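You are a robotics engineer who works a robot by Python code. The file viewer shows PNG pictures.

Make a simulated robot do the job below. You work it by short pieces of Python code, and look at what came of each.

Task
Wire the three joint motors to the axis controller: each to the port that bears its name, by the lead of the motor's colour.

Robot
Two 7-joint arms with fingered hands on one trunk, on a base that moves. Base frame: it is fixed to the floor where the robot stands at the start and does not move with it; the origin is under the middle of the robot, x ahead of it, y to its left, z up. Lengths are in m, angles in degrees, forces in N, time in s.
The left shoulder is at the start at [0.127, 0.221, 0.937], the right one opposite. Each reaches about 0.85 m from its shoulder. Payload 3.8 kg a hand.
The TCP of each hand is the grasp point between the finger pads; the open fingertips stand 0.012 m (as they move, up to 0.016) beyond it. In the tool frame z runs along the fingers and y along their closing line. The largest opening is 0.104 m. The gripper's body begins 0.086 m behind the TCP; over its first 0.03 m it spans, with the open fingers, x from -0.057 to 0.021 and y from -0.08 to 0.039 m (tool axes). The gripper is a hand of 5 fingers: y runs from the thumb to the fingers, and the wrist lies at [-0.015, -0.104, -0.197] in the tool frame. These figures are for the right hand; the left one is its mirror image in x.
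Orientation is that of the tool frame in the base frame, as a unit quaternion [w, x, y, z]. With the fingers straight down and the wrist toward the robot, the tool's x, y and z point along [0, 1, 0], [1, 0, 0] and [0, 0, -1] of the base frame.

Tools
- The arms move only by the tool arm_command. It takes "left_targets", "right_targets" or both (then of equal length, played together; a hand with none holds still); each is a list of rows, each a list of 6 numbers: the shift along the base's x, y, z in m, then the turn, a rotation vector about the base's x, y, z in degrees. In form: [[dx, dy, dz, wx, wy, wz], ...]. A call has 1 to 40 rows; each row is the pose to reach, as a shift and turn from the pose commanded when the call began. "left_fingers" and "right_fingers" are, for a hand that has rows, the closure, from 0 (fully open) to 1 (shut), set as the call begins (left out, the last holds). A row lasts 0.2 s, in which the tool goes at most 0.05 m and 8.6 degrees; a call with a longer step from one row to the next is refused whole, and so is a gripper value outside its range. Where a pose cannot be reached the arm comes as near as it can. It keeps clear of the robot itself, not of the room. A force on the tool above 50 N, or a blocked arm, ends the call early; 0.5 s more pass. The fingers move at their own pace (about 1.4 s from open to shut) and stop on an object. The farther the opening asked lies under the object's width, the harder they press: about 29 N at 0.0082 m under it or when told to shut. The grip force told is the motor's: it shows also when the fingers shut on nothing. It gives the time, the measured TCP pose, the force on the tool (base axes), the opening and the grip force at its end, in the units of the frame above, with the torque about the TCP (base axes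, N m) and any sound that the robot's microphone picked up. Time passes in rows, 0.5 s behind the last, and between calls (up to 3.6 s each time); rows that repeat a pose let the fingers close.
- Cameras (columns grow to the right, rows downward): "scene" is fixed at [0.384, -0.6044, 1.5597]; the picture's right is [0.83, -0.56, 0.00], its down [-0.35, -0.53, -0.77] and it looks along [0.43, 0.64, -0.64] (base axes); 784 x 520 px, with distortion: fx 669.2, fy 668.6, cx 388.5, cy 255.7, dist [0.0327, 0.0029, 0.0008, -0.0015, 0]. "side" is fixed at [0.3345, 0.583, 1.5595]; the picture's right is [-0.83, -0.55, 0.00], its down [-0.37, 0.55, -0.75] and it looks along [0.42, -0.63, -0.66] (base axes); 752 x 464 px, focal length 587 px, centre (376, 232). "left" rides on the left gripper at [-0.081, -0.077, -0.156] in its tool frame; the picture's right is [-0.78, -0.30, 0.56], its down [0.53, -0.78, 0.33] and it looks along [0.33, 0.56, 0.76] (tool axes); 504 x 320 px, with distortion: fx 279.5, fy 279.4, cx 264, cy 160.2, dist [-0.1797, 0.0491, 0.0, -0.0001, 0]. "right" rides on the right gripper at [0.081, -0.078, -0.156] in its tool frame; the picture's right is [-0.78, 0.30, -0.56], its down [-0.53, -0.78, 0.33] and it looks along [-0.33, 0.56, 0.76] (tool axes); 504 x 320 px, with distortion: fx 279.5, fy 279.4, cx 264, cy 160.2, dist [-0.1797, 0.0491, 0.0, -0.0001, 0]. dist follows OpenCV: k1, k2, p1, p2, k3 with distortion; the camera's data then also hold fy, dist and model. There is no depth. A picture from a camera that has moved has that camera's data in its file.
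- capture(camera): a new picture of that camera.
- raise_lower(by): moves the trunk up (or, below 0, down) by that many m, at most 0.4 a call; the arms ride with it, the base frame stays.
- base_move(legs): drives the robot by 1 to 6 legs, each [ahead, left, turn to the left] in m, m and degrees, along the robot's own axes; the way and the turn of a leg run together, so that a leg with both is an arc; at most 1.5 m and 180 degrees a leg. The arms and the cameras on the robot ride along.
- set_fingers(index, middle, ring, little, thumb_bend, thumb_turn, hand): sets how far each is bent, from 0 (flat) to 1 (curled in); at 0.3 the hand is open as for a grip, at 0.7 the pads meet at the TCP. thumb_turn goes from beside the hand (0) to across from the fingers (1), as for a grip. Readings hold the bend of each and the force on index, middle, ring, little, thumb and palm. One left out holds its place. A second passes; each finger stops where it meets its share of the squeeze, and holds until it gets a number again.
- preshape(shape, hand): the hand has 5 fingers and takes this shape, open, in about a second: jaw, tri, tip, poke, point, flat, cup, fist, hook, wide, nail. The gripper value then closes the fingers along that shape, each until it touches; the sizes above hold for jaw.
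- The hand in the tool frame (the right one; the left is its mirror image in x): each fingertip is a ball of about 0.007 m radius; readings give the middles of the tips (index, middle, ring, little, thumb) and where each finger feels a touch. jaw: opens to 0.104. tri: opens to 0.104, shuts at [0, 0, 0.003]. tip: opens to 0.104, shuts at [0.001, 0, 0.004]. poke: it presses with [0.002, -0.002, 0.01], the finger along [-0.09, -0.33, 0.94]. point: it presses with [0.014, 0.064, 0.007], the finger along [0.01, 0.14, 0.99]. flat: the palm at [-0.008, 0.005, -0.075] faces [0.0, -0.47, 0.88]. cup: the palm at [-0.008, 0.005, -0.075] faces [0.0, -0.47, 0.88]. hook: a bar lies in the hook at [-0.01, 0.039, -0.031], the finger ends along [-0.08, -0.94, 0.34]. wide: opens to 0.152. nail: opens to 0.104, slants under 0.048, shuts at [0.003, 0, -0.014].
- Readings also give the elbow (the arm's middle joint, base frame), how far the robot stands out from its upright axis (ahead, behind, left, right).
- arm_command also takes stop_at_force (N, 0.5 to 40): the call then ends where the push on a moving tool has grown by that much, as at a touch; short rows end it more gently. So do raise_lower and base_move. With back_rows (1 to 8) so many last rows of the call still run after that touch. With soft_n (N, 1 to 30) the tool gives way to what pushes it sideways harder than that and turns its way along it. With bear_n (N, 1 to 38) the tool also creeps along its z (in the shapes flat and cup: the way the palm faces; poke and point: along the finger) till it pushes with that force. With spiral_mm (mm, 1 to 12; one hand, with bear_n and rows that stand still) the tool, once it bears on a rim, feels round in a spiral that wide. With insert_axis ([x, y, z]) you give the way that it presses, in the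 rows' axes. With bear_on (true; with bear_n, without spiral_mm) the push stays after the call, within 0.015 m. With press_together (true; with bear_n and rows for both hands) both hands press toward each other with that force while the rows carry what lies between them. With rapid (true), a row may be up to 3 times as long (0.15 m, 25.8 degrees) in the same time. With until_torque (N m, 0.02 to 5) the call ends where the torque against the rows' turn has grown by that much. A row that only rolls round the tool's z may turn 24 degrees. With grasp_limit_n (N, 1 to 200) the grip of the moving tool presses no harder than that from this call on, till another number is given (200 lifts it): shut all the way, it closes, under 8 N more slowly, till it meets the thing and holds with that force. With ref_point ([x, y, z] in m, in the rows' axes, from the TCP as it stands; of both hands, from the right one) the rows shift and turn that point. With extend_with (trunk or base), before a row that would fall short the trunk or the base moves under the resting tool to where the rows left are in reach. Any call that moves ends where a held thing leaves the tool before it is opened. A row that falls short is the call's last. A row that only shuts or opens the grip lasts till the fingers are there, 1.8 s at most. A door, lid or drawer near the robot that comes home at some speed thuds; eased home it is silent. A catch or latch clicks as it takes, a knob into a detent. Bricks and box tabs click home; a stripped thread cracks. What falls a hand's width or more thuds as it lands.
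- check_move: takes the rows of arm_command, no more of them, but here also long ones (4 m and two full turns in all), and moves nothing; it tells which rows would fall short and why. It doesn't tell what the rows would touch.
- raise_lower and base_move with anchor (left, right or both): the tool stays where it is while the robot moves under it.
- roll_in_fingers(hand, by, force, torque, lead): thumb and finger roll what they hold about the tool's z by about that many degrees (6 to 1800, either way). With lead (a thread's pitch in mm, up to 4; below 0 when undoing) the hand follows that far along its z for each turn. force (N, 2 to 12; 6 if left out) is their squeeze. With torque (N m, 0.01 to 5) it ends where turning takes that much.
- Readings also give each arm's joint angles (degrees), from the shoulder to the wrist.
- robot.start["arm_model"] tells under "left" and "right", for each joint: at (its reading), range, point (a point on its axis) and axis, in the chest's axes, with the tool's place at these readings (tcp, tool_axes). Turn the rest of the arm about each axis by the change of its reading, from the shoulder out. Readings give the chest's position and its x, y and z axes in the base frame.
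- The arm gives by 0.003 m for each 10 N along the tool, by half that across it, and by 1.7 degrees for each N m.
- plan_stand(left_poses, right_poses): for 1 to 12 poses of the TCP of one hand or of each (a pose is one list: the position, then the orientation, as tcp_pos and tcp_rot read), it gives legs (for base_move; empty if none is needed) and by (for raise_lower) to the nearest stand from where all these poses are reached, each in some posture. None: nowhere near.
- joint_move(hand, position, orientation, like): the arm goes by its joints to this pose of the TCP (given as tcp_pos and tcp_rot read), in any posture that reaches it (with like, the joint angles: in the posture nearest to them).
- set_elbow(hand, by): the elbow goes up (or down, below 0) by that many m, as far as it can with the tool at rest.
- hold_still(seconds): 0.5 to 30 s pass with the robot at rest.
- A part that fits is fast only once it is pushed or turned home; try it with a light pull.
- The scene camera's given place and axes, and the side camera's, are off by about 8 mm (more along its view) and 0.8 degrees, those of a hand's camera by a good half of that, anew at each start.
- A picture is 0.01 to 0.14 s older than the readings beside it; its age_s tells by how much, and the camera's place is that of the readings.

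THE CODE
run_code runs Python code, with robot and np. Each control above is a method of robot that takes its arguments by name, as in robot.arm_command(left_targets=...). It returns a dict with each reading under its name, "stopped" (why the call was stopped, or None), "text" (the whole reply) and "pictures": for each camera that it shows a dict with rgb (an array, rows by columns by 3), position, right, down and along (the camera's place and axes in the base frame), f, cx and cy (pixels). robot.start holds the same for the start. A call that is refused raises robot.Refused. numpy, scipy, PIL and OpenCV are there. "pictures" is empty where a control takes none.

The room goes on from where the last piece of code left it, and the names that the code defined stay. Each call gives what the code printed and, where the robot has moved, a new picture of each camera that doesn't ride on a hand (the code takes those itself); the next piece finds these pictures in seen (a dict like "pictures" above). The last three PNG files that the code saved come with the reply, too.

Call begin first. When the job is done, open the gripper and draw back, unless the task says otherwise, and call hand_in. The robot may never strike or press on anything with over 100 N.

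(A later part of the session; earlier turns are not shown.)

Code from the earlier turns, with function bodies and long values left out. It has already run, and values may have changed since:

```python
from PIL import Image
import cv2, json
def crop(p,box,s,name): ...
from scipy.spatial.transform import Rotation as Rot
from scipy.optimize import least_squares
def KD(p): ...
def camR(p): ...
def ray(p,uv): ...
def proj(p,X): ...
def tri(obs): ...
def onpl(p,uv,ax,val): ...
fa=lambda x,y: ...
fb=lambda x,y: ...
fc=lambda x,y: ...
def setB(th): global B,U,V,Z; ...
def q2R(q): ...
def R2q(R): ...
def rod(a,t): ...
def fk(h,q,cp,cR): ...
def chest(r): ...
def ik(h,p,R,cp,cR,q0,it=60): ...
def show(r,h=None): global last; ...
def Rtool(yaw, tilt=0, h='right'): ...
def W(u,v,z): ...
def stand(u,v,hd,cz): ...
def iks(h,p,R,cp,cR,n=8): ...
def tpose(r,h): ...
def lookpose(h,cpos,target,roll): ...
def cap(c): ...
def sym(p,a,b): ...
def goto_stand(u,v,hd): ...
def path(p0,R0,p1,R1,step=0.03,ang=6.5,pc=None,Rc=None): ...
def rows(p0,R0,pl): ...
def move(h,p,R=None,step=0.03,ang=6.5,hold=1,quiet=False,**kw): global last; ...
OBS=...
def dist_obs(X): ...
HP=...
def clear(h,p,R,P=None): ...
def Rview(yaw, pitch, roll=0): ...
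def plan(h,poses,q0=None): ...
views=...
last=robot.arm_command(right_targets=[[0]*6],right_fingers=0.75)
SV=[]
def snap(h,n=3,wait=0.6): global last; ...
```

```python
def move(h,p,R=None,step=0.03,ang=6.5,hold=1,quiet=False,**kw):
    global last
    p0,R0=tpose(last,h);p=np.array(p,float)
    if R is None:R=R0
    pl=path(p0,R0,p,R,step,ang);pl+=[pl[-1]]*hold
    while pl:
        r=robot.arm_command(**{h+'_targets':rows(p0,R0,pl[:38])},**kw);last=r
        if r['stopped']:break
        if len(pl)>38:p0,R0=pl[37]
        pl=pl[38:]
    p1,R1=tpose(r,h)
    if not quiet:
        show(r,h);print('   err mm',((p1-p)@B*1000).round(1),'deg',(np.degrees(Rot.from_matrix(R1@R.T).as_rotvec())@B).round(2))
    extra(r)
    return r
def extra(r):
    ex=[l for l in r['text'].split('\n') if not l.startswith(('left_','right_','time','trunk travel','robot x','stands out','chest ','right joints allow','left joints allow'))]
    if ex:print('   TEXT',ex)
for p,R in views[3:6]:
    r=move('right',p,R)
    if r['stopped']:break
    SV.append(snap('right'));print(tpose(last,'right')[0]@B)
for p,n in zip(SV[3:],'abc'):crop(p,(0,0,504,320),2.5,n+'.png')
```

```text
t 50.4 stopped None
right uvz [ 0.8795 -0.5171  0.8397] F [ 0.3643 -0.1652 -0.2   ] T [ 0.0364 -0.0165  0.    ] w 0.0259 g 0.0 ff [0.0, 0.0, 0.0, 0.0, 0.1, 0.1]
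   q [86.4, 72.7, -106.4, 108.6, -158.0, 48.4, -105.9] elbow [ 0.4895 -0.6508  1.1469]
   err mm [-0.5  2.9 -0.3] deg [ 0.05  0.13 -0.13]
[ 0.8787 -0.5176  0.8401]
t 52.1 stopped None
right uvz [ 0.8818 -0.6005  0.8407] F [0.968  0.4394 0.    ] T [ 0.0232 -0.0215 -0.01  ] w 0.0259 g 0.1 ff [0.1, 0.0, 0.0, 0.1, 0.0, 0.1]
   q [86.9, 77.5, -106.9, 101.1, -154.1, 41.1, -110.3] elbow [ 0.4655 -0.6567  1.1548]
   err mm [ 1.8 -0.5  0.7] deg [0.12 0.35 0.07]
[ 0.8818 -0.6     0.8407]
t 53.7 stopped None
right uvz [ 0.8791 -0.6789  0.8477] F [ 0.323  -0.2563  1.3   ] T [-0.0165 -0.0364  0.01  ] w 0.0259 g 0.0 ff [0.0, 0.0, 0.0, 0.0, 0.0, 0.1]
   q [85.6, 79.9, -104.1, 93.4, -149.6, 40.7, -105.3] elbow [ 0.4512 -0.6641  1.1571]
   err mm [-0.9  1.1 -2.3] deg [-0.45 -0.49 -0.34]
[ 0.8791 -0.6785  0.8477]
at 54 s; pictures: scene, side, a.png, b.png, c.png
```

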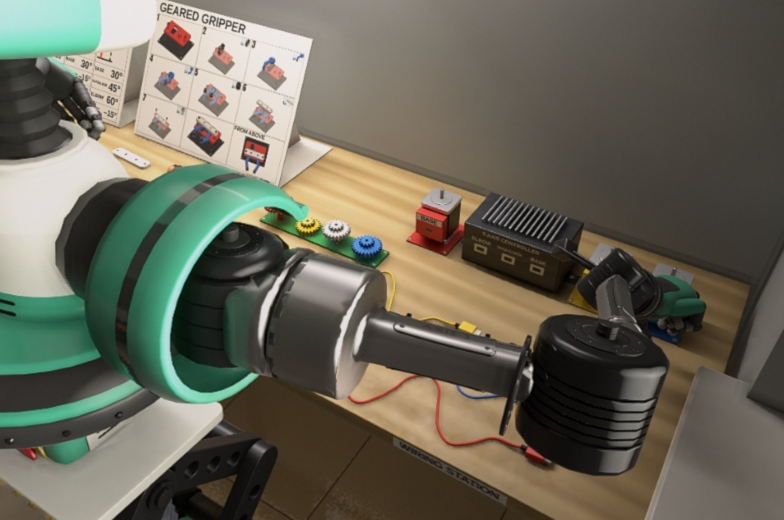

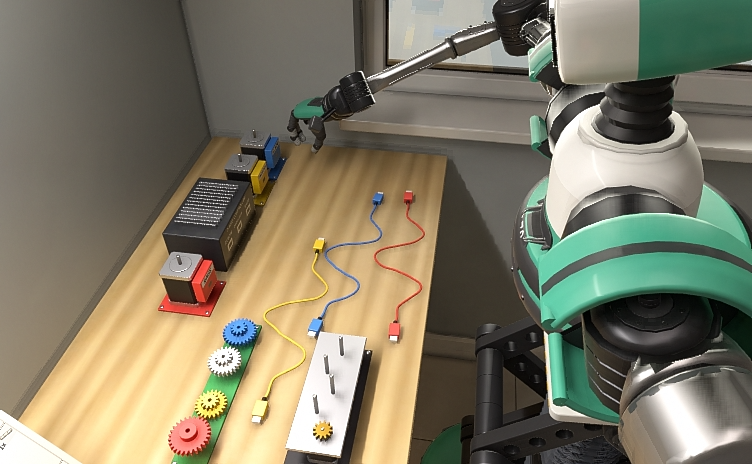

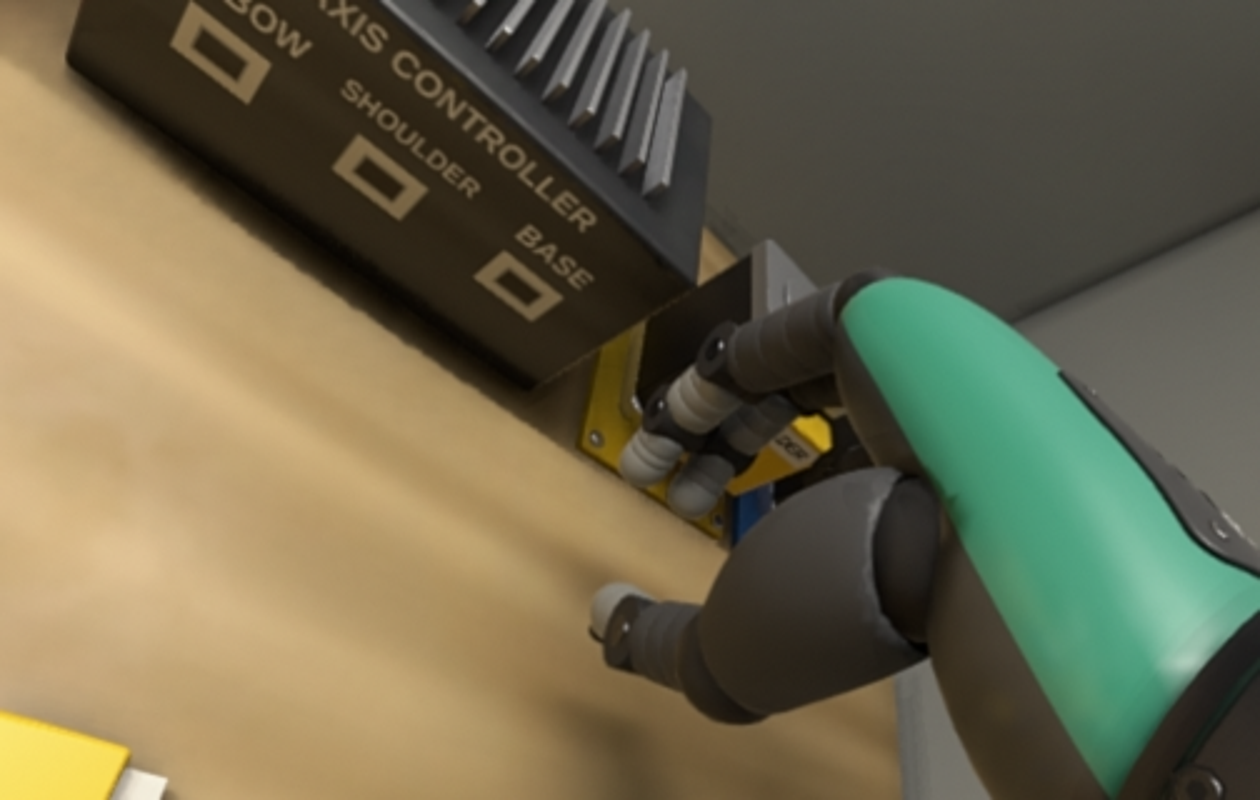

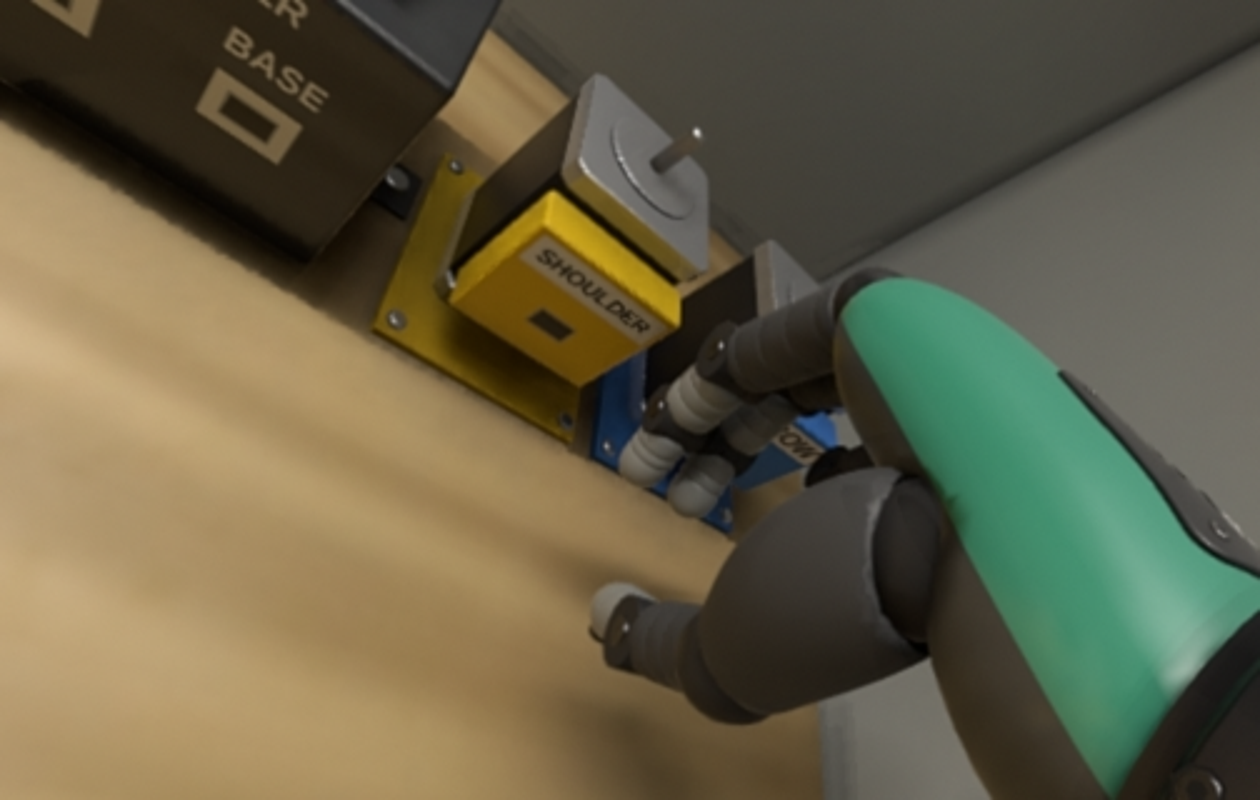

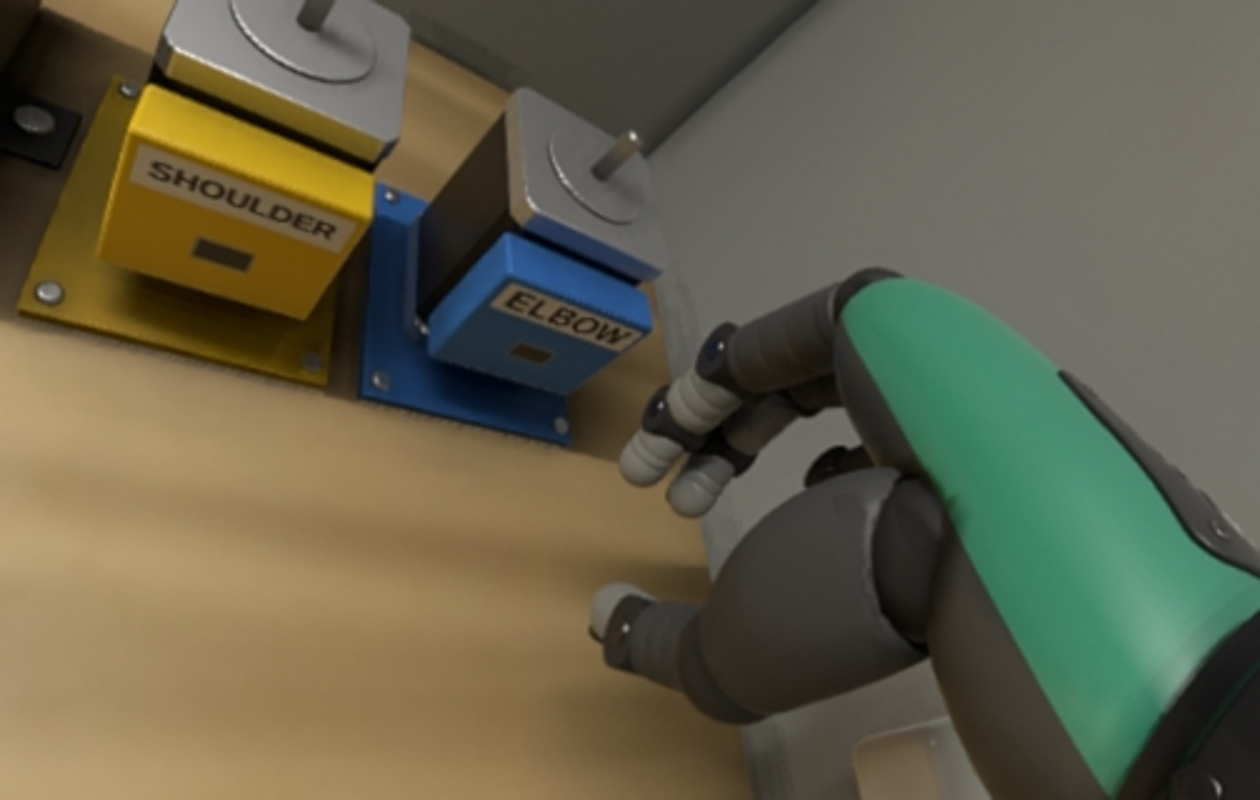

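```python
CMD={h:tpose(last,h) for h in('left','right')}
RES={'left':[],'right':[]}
def sync(h):
    CMD[h]=tpose(last,h);RES[h]=[]
def move(h,p,R=None,step=0.03,ang=6.5,hold=1,quiet=False,**kw):
    global last
    p0,R0=CMD[h];p=np.array(p,float)
    if R is None:R=R0
    pl=path(p0,R0,p,R,step,ang);pl+=[pl[-1]]*hold
    while pl:
        r=robot.arm_command(**{h+'_targets':rows(p0,R0,pl[:38])},**kw);last=r
        if r['stopped']:break
        if len(pl)>38:p0,R0=pl[37]
        pl=pl[38:]
    p1,R1=tpose(r,h)
    e=np.r_[(p1-p)@B*1000,np.degrees(Rot.from_matrix(R1@R.T).as_rotvec())@B]
    if r['stopped'] or np.linalg.norm(e[:3])>8 or 'bear_n' in kw or 'soft_n' in kw: sync(h)
    else: CMD[h]=(p,R);RES[h].append(e)
    if not quiet:
        show(r,h);print('   err mm',e[:3].round(1),'deg',e[3:].round(2))
    extra(r)
    return r
def snap(h,n=3,wait=0.6):
    global last
    last=robot.hold_still(seconds=wait)
    ps=[cap(h) for i in range(n)];p=ps[0];p['avg']=np.mean([q['rgb'].astype(np.float32) for q in ps],0);p['rgb']=p['avg'].round().astype(np.uint8);p['h']=h
    if h in CMD: p['cmd']=CMD[h];p['fk']=fk(h,last[h+'_joint angles'],*chest(last))[:2];p['tips']=np.array(last[h+'_fingertips'])
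    return p
for p,R in views[6:9]:
    r=move('right',p,R)
    if r['stopped']:break
    s=snap('right');SV.append(s);print('meas-cmd',(s['tcp'][0]-p)@B*1000,'fk-cmd',(s['fk'][0]-p)@B*1000,last['chest position'])
for p,n in zip(SV[6:],'abc'):crop(p,(0,0,504,320),2.5,n+'.png')
```

```text
t 56.0 stopped None
right uvz [ 0.8389 -0.5517  0.8684] F [ 0.3812 -0.6121 -0.7   ] T [-0.0083 -0.0182  0.    ] w 0.0259 g 0.2 ff [0.1, 0.0, 0.1, 0.0, 0.0, 0.0]
   q [92.6, 77.8, -106.0, 113.5, -143.6, 65.3, -90.7] elbow [ 0.4675 -0.6609  1.1621]
   err mm [-1.1 -1.7 -1.6] deg [-0.1   0.19 -0.14]
meas-cmd [-0.8809 -1.502  -1.7   ] fk-cmd [-0.8263 -0.1592 -1.2231] [0.3719, -0.0034, 1.1791]
t 58.0 stopped None
right uvz [ 0.8401 -0.4515  0.8699] F [ 0.7699 -0.2394 -1.2   ] T [ 0.0083  0.0182 -0.02  ] w 0.0259 g 0.1 ff [0.0, 0.0, 0.1, 0.1, 0.0, 0.0]
   q [92.3, 55.5, -106.3, 112.0, -143.5, 88.8, -95.2] elbow [ 0.5643 -0.6015  1.1533]
   err mm [ 0.1 -1.5 -0.1] deg [0.02 0.13 0.06]
meas-cmd [ 0.4242 -1.071   0.    ] fk-cmd [-0.4702  0.1351 -0.1847] [0.372, -0.0033, 1.1791]
t 61.4 stopped None
right uvz [ 0.8591 -0.3616  0.8717] F [-0.2901  0.5708  1.3   ] T [-0.0406  0.0074 -0.01  ] w 0.0259 g 0.1 ff [0.0, 0.0, 0.0, 0.0, 0.0, 0.0]
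   q [93.7, 69.6, -109.4, 110.9, -121.9, 24.3, -137.2] elbow [ 0.5072 -0.6411  1.1572]
   err mm [-0.9 -1.6  1.7] deg [ 0.07  0.03 -0.03]
meas-cmd [-0.9321 -1.7993  1.8   ] fk-cmd [-0.2637 -0.3283  1.9731] [0.3719, -0.0033, 1.1793]
at 62 s; pictures: scene, side, a.png, b.png, c.png
```

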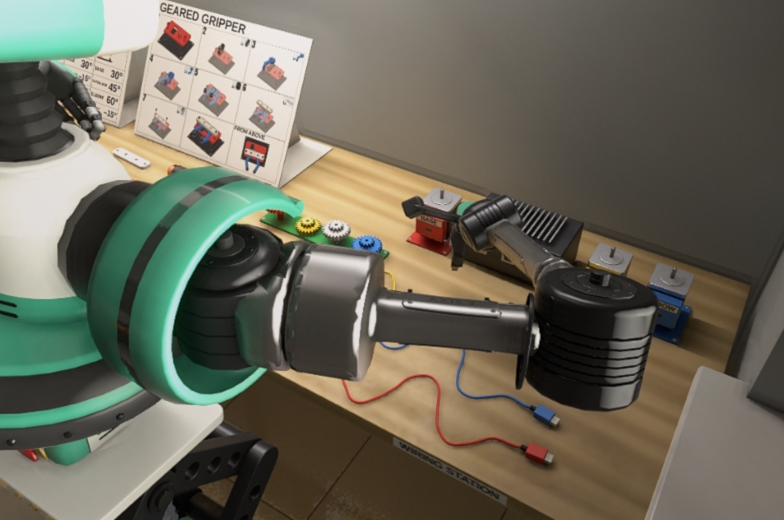

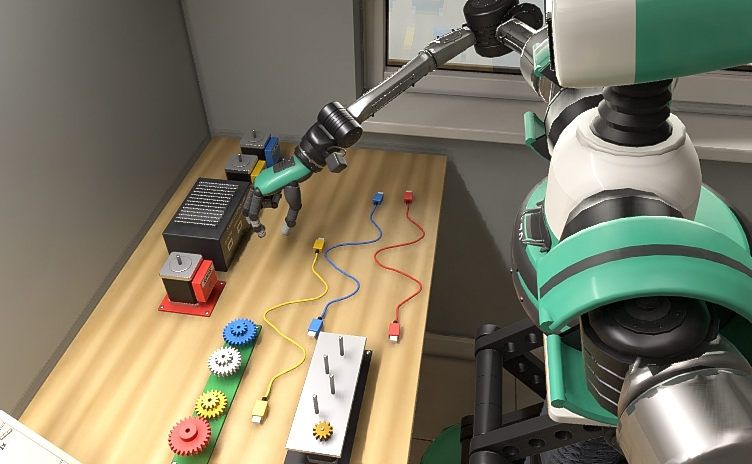

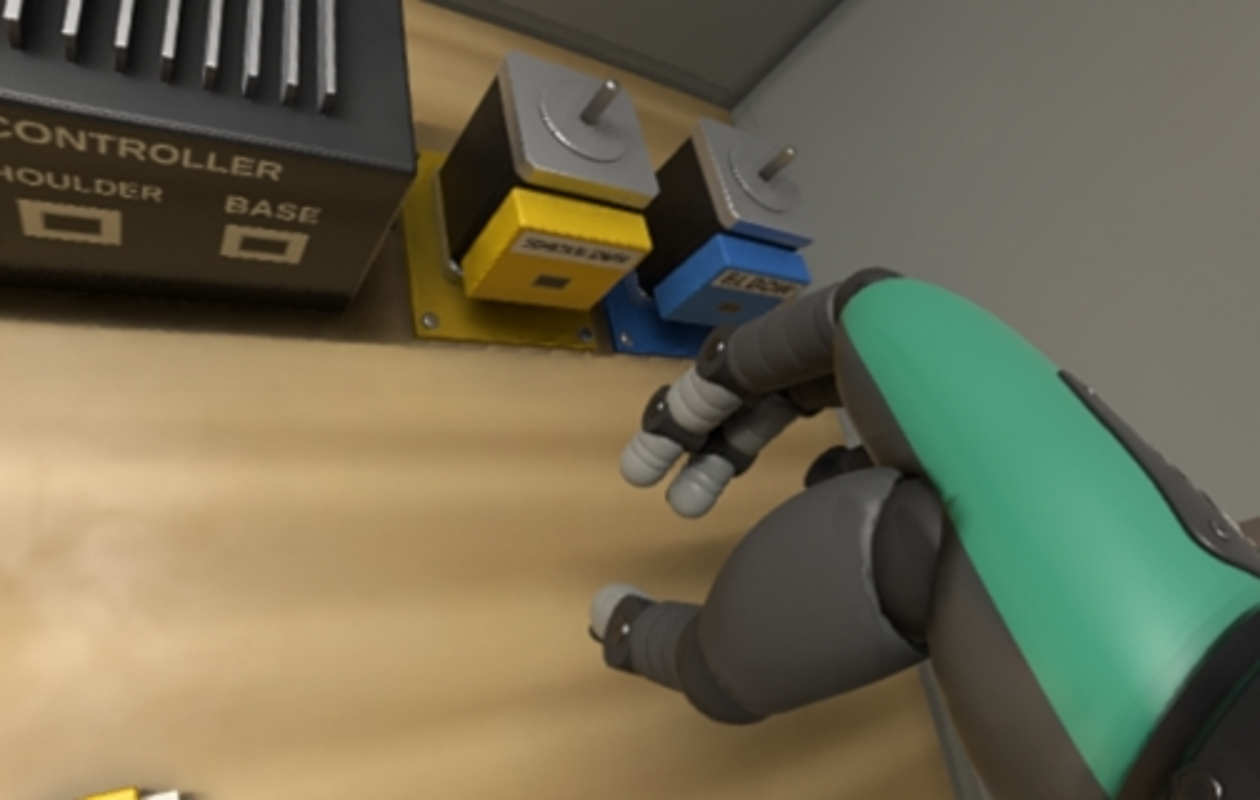

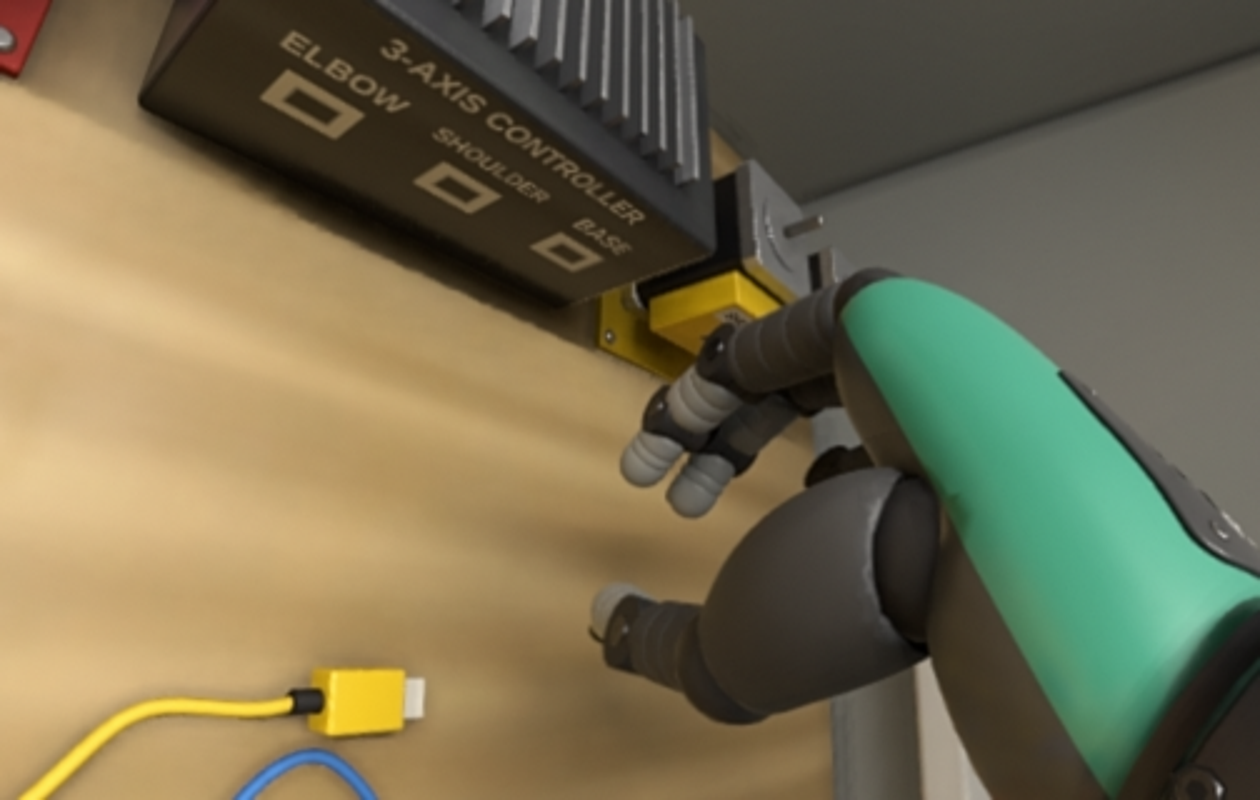

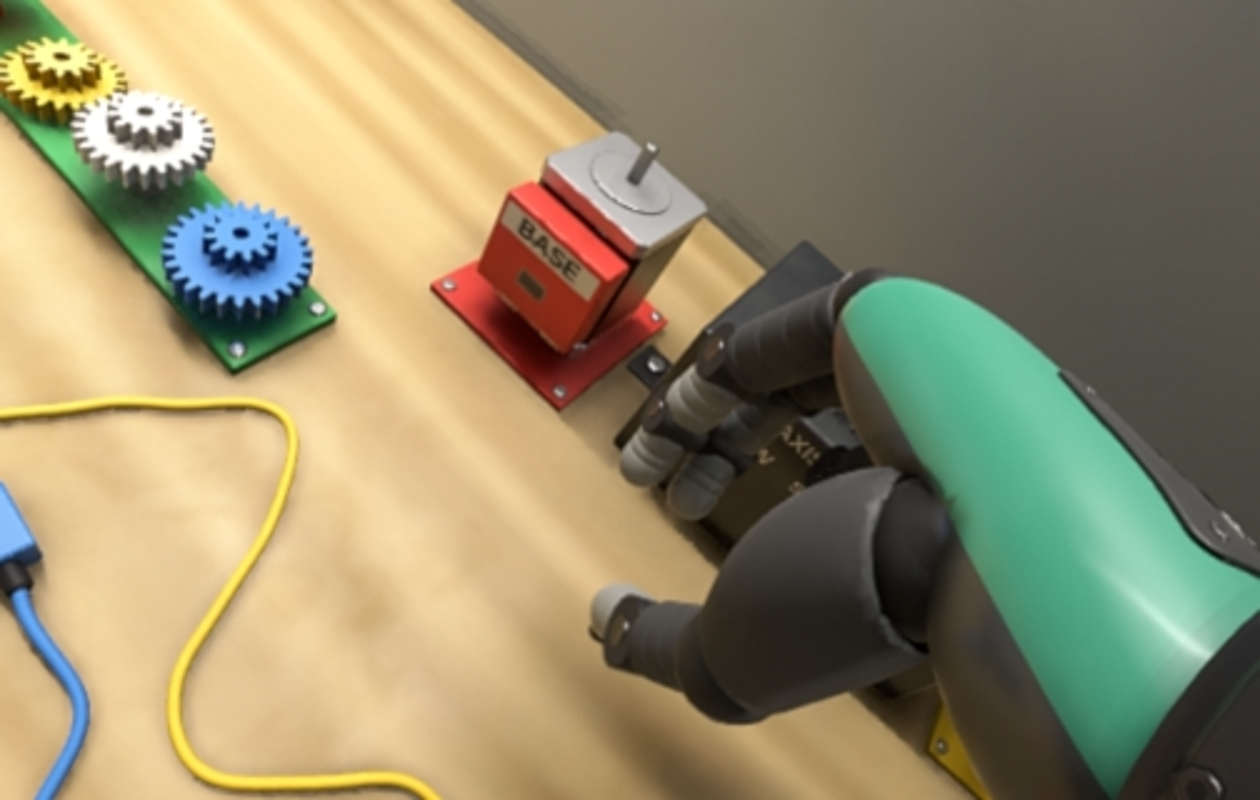

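```python
v2=[(W(0.88,-0.33,0.93),Rtool(0,5)),(W(0.88,-0.62,0.93),Rtool(0,5)),(W(0.76,-0.44,0.84),Rtool(0,0)),(W(0.796,-0.39,0.84),Rtool(-90,0))]
plan('right',v2)
for p,R in v2[:3]:
    r=move('right',p,R)
    if r['stopped']:break
    s=snap('right');SV.append(s);print('meas-cmd',(s['tcp'][0]-p)@B*1000,'fk-cmd',(s['fk'][0]-p)@B*1000,last['chest position'])
for p,n in zip(SV[9:],'abc'):crop(p,(0,0,504,320),2.5,n+'.png')
```

```text
[ 0.88 -0.33  0.93] err 0.000 margin 14 clear 0.041 [ 109.   24. -115.   85.  -99.  101.  -30.] [ 0.65 -0.47  1.22]
[ 0.88 -0.62  0.93] err 0.000 margin 16 clear 0.062 [ 105.   61. -110.   86. -120.   91.  -61.] [ 0.54 -0.62  1.19]
[ 0.76 -0.44  0.84] err 0.000 margin 15 clear 0.042 [  99.   51. -116.  112. -115.  100.  -25.] [ 0.58 -0.59  1.17]
[ 0.796 -0.39   0.84 ] err 0.000 margin 13 clear 0.042 [  95.   35. -112.   70.  -63.   99.   32.] [ 0.63 -0.52  1.16]
t 66.1 stopped None
right uvz [ 0.8793 -0.3317  0.929 ] F [0.1155 0.4967 0.4   ] T [-0.0521 -0.0422 -0.01  ] w 0.0259 g 0.0 ff [0.1, 0.0, 0.0, 0.1, 0.0, 0.0]
   q [97.7, 27.5, -99.6, 85.9, -112.0, 109.8, -32.5] elbow [ 0.6488 -0.4865  1.1756]
   err mm [-0.7 -1.7 -1. ] deg [ 0.25 -0.33  0.12]
meas-cmd [-0.5963 -1.4934 -1.3   ] fk-cmd [-0.7338  0.2945  0.0275] [0.372, -0.0032, 1.179]
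t 69.4 stopped None
right uvz [ 0.8788 -0.6222  0.9297] F [ 0.2817 -0.3474  0.3   ] T [-0.0282  0.0347  0.02  ] w 0.0259 g 0.0 ff [0.0, 0.1, 0.0, 0.0, 0.0, 0.1]
   q [106.4, 61.2, -112.1, 86.5, -119.5, 89.4, -60.4] elbow [ 0.5418 -0.6212  1.1959]
   err mm [-1.2 -2.2 -0.3] deg [ 0.24 -0.33  0.23]
meas-cmd [-1.2009 -2.0994 -0.4   ] fk-cmd [-0.0224 -2.4584  0.5815] [0.3722, -0.0052, 1.1816]
t 72.1 stopped None
right uvz [ 0.7596 -0.4422  0.8415] F [0.3633 1.0431 0.3   ] T [-0.0364  0.0165  0.    ] w 0.0259 g 0.1 ff [0.0, 0.0, 0.1, 0.1, 0.0, 0.0]
   q [97.7, 51.8, -114.7, 112.9, -115.5, 101.3, -25.5] elbow [ 0.5789 -0.5941  1.1657]
   err mm [-0.4 -2.2  1.5] deg [-0.07 -0.34 -0.05]
meas-cmd [-0.349  -1.7727  1.3   ] fk-cmd [-0.7397 -2.1101  0.4554] [0.3725, -0.0054, 1.1778]
at 73 s; pictures: scene, side, a.png, b.png, c.png
```

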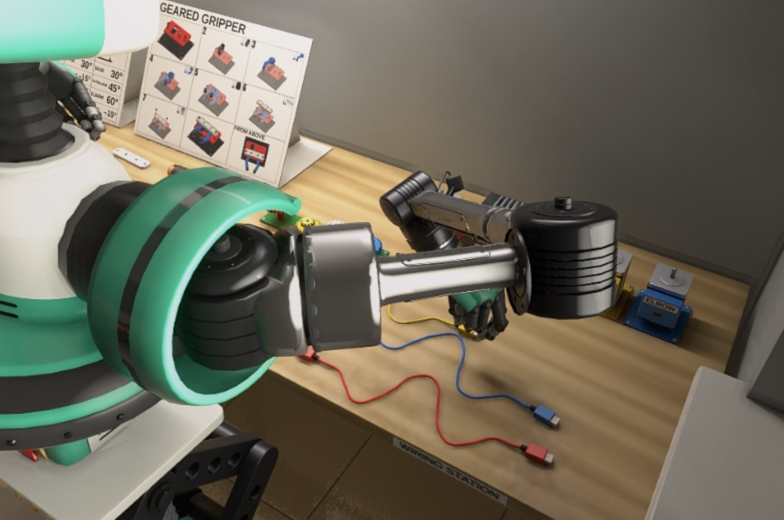

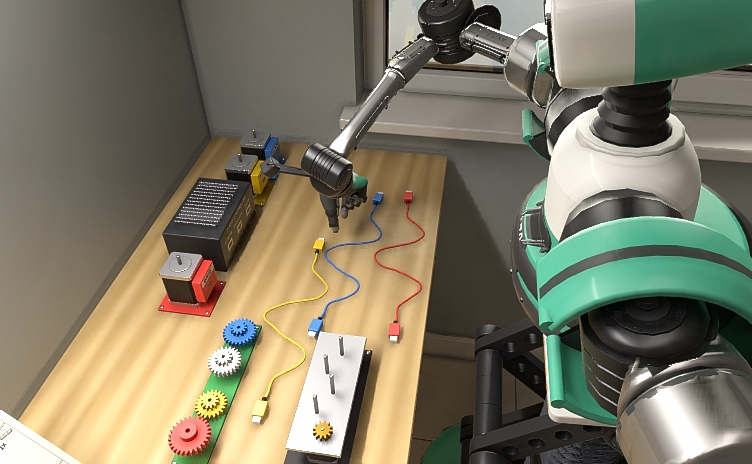

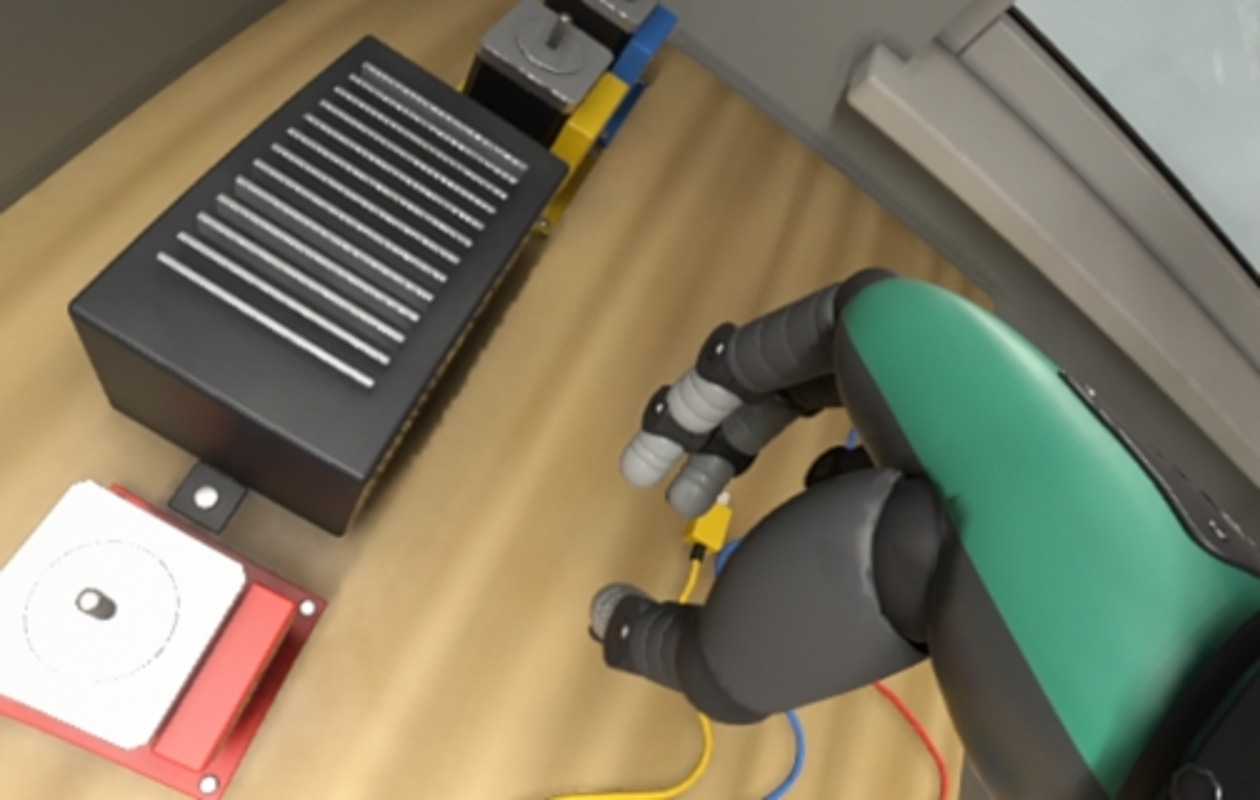

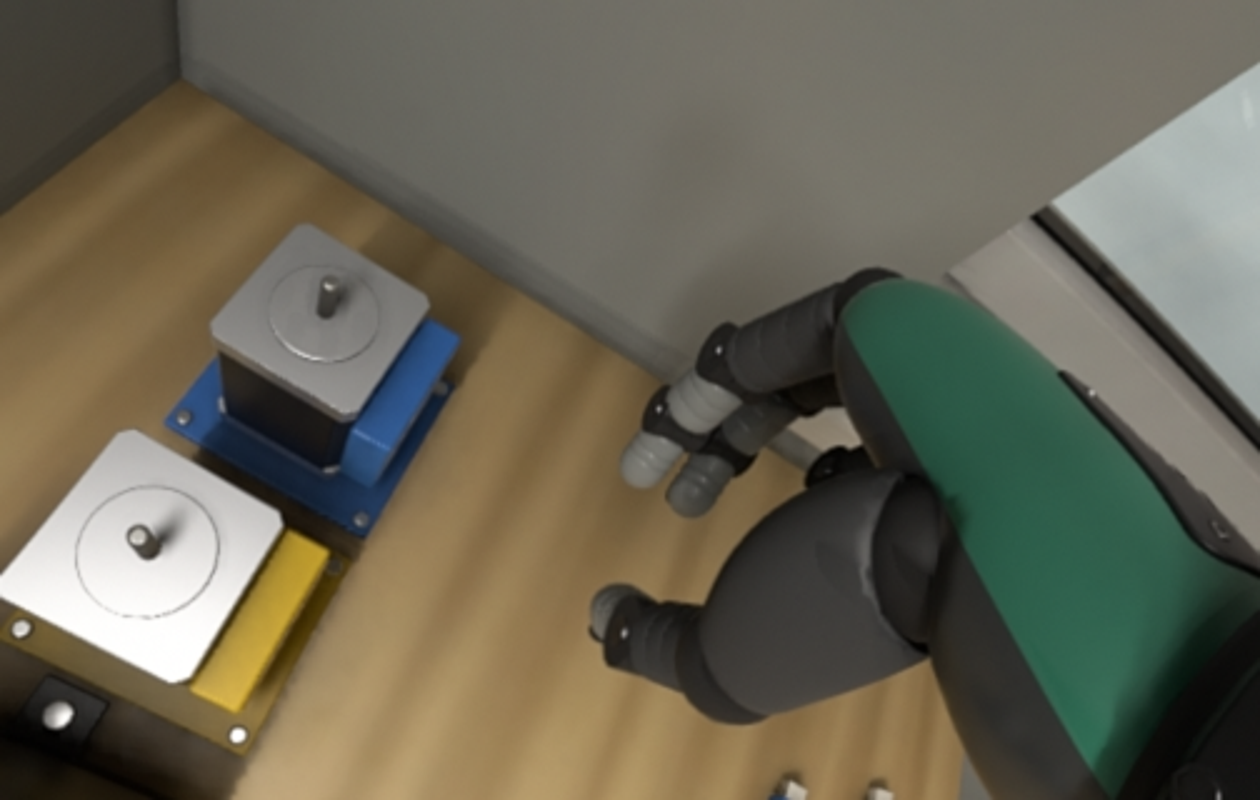

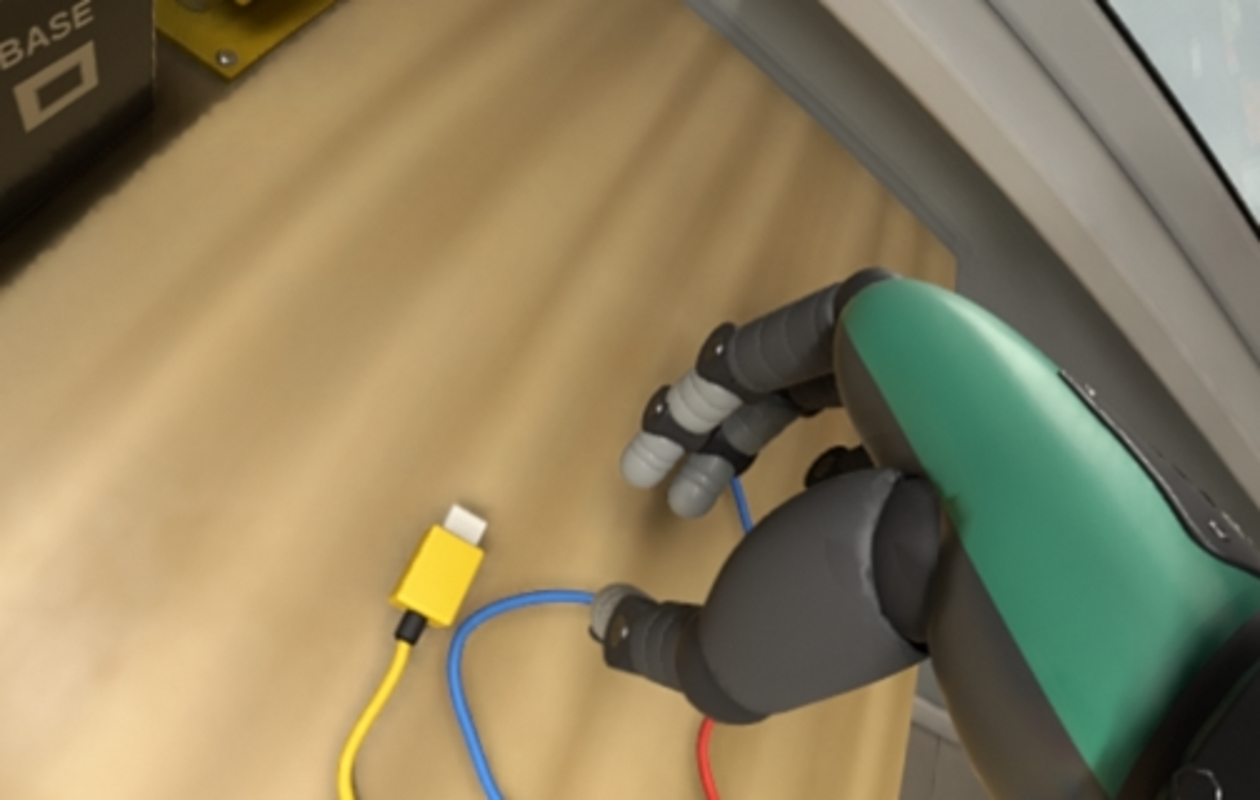

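```python
CL=[dict(mB=(534,360),rFL=(419,354),rFR=(564,448),rBL=(499,235),shR=(656,199),gear=(207,401),g1=(301,439),g2=(238,529),cL=(632,382)),
dict(mB=(506,267),rFL=(386,263),rFR=(533,393),rBR=(611,294),shR=(655,104),gear=(124,204),g1=(229,304),g2=(128,371),cL=(620,351),yFL=(932,724)),
dict(mB=(256,93),rFL=(147,107),rFR=(307,233),rBR=(422,150),pE=(505,289),pS=(624,382)),
dict(pE=(219,53),pS=(379,178),pB=(518,287),yFL=(596,438)),
dict(pB=(248,116),mS=(551,325),yFL=(397,320),yFR=(566,421),yBL=(456,167),shY=(697,134),bFL=(607,446),cR=(397,178)),
dict(mS=(222,255),mE=(531,353),yFL=(49,293),yFR=(312,362),yBL=(128,90),bFL=(380,380),bFR=(561,426),bBL=(391,196),shB=(634,137),cR=(34,119)),
dict(pS=(71,223),pB=(264,245),mS=(552,282),mE=(728,307),yFL=(430,320),yFR=(586,334),bFL=(626,339),shY=(612,85),shB=(791,151)),
dict(pE=(312,105),pS=(457,188),pB=(566,252),yFL=(609,337),shY=(821,220)),
dict(mB=(531,286),rFL=(449,285),rFR=(560,391),rBR=(656,316),shR=(652,147),gear=(241,233),g1=(318,308),g2=(237,349),cL=(654,365),yFL=(942,746)),
dict(shR=(89,601),rFR=(307,608),rFL=(209,784),cL=(206,497),shY=(565,18),yFL=(542,225)),
dict(shB=(329,284),shY=(139,536),bBL=(183,417),bFL=(361,520),bFR=(441,388),yFR=(334,566),yFL=(238,735),yBL=(22,628),cR=(58,715)),
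dict(pB=(57,86),yFL=(226,58))]
f25=lambda x,y:(x/2.5-.5,y/2.5-.5)
for s,c in zip(SV,CL): s['obs']={k:f25(*v) for k,v in c.items()}
def corr(p,x,d=None):
    R=camR(p);q=dict(p);pos=p['position']+R@x[:3];R=R@Rot.from_rotvec(x[3:6]).as_matrix()
    if d is not None:
        c=p['tcp'][0] if 'tcp' in p else pos;dR=Rot.from_rotvec(d[3:6]).as_matrix();pos=c+dR@(pos-c)+d[:3];R=dR@R
    q['position']=pos;q['right'],q['down'],q['along']=R.T;return q
def BA(VS,extra_res=None,sp=0.0007,sr=0.1):
    names=sorted({k for s in VS for k in s['obs']});names=[n for n in names if sum(n in s['obs'] for s in VS)>1]
    X0=np.array([tri([(s,s['obs'][n]) for s in VS if n in s['obs']])[0] for n in names])
    hs=sorted({s['h'] for s in VS});nh=len(hs);nv=len(VS)
    def un(x):return {h:x[6*i:6*i+6] for i,h in enumerate(hs)},x[6*nh:6*nh+6*nv].reshape(-1,6),x[6*nh+6*nv:].reshape(-1,3)
    def f(x,ret=False):
        C,D,X=un(x);o=[];px=[]
        for s,d in zip(VS,D):
            ks=[k for k in s['obs'] if k in names]
            e=proj(corr(s,C[s['h']],d),X[[names.index(k) for k in ks]])-np.array([s['obs'][k] for k in ks]);o.append(e.ravel()/0.35);px.append(dict(zip(ks,np.linalg.norm(e,axis=1).round(1))))
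            o.append(np.r_[d[:3]/sp,d[3:]/np.radians(sr)])
        for h in hs:o.append(np.r_[C[h][:3]/0.006,C[h][3:]/np.radians(0.7)])
        if extra_res:o.append(extra_res(C))
        return px if ret else np.concatenate(o)
    s=least_squares(f,np.r_[np.zeros(6*nh+6*nv),X0.ravel()],x_scale=0.001,loss='soft_l1')
    C,D,X=un(s.x);cov=np.linalg.inv(s.jac.T@s.jac);sd=np.sqrt(np.diag(cov))
    for i,h in enumerate(hs):print(h,C[h][:3]*1000,np.degrees(C[h][3:]),'sd',sd[6*i:6*i+3]*1000,np.degrees(sd[6*i+3:6*i+6]))
    for d,p in zip(D,f(s.x,True)):print((d[:3]@B*1000).round(1),np.degrees(d[3:]@B).round(2),'max px',max(p.items(),key=lambda a:a[1]))
    return C,D,dict(zip(names,X))
C,D,PT=BA(SV)
for k,v in PT.items():print(k,v@B)
s=SV[-1];Rt=s['tcp'][1];print(proj(corr(s,C['right']),s['tcp'][0]+s['tips']@Rt.T)*2.5+1.25,proj(s,s['tcp'][0]+s['tips']@Rt.T)*2.5+1.25,s['tips'])
```

```text
right [0.5466 0.168  6.506 ] [ 0.38    0.1163 -0.5083] sd [1.5273 0.8477 1.334 ] [0.117  0.1693 0.1101]
[-0.6  0.  -0.7] [ 0.02  0.05 -0.01] max px ('rFL', np.float64(0.3))
[ 0.5 -1.2  0.6] [-0.04 -0.04 -0.02] max px ('mB', np.float64(0.3))
[-0.1  0.3  0.3] [ 0.01 -0.    0.03] max px ('pE', np.float64(0.2))
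[-0.5  0.4 -0.5] [-0.01  0.02 -0.01] max px ('yFL', np.float64(0.3))
[ 0.3 -0.   0.4] [-0.01 -0.02  0.  ] max px ('yFL', np.float64(0.5))
[-0.2  0.2 -0.3] [ 0.01  0.   -0.02] max px ('yBL', np.float64(0.4))
[0.3 0.2 0.3] [ 0.03  0.   -0.01] max px ('shB', np.float64(0.5))
[-0.4 -0.2 -0.7] [-0.01  0.02  0.01] max px ('yFL', np.float64(0.3))
[1.2 0.1 0.1] [ 0.03 -0.03  0.  ] max px ('mB', np.float64(0.4))
[0.1 0.3 0.3] [-0.    0.01  0.01] max px ('yFL', np.float64(0.9))
[ 0.3 -0.4  0.4] [-0.03 -0.03 -0.  ] max px ('yBL', np.float64(0.4))
[-0.4 -0.1 -0.5] [0.02 0.02 0.01] max px ('pB', np.float64(0.2))
bBL [ 1.0325 -0.6287  0.7851]
bFL [ 0.9485 -0.6284  0.7854]
bFR [ 0.9482 -0.7009  0.7864]
cL [ 1.0049 -0.3151  0.7844]
cR [ 1.0052 -0.5153  0.7855]
g1 [ 0.8893 -0.2063  0.7866]
g2 [ 0.8517 -0.206   0.7857]
gear [ 0.8703 -0.1795  0.8145]
mB [ 0.9505 -0.2601  0.8192]
mE [ 0.9511 -0.6653  0.819 ]
mS [ 0.9497 -0.5699  0.8203]
pB [ 0.9507 -0.4671  0.8195]
pE [ 0.9498 -0.3632  0.8203]
pS [ 0.9502 -0.415   0.82  ]
rBR [ 1.0322 -0.2961  0.7855]
rFL [ 0.9481 -0.2246  0.7858]
rFR [ 0.9483 -0.296   0.7854]
shB [ 0.9951 -0.6643  0.8804]
shR [ 0.9945 -0.2599  0.8806]
shY [ 0.9948 -0.5698  0.8806]
yBL [ 1.032  -0.534   0.7856]
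yFL [ 0.9487 -0.5341  0.7851]
yFR [ 0.9484 -0.6061  0.786 ]
[[643.9068 461.444 ]
 [697.0348 492.0489]
 [877.7767 570.3777]
 [931.3255 586.5288]
 [625.815  611.8004]] [[648.2295 455.7446]
 [699.863  484.9515]
 [874.0284 558.0203]
 [925.5603 573.1428]
 [632.3011 600.7337]] [[ 0.0092  0.0199  0.0038]
 [-0.0091  0.0201  0.0021]
 [-0.0258 -0.0066 -0.0546]
 [-0.0356 -0.0071 -0.0617]
 [-0.0006 -0.0212  0.0026]]
at 73 s; pictures: none, as the robot has not moved
```

```python
p,R=v2[3];r=move('right',p+W(0,0.02,0),R);s=snap('right');SV.append(s);s['obs']={}
def zoom(p,c,half,sc,marks=None):
    x0,y0=int(round(c[0]-half[0])),int(round(c[1]-half[1]))
    im=Image.fromarray(p['rgb']).crop((x0,y0,x0+2*half[0],y0+2*half[1]));im=np.array(im.resize((im.width*sc,im.height*sc),Image.BICUBIC))
    return im,(x0,y0)
Y0=W(0.7957,-0.42,0.79);ims=[]
for i in (7,11,12):
    c=proj(corr(SV[i],C['right']),Y0)[0];im,o=zoom(SV[i],c,(35,35),8);ims.append(im);print(i,o)
Image.fromarray(np.hstack(ims)).save('a.png')
def rect(p,org,ax1,ax2,h1,h2,res):
    a,b=np.meshgrid(np.arange(-h1,h1,res)+res/2,np.arange(-h2,h2,res)+res/2)
    X=org+a.reshape(-1,1)*ax1+b.reshape(-1,1)*ax2;uv=proj(p,X).astype(np.float32).reshape(a.shape+(2,))
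    return cv2.remap(p['rgb'],uv[...,0],uv[...,1],cv2.INTER_CUBIC)
ims=[]
for k,ii in dict(mB=(1,2),pE=(2,3),pS=(3,6),pB=(3,4),mS=(4,5),mE=(5,5)).items():
    ims.append(np.vstack([rect(corr(SV[i],C['right'],D[i]),PT[k],-V,-Z,0.015,0.012,0.000125) for i in ii]))
Image.fromarray(np.hstack(ims)).save('b.png')
crop(SV[-1],(0,0,504,320),2.5,'c.png')
```

```text
t 75.9 stopped None
right uvz [ 0.7954 -0.3711  0.8404] F [-0.3558 -0.0582  0.    ] T [-0.0041 -0.0091  0.02  ] w 0.0259 g 0.1 ff [0.1, 0.0, 0.0, 0.1, 0.0, 0.0]
   q [89.5, 34.1, -103.3, 70.3, -68.0, 102.3, 36.0] elbow [ 0.6345 -0.5196  1.1415]
   err mm [-0.6 -1.1  0.4] deg [-0.32  0.07 -0.16]
7 (111, 245)
11 (141, 194)
12 (138, 161)
at 77 s; pictures: scene, side, a.png, b.png, c.png
```

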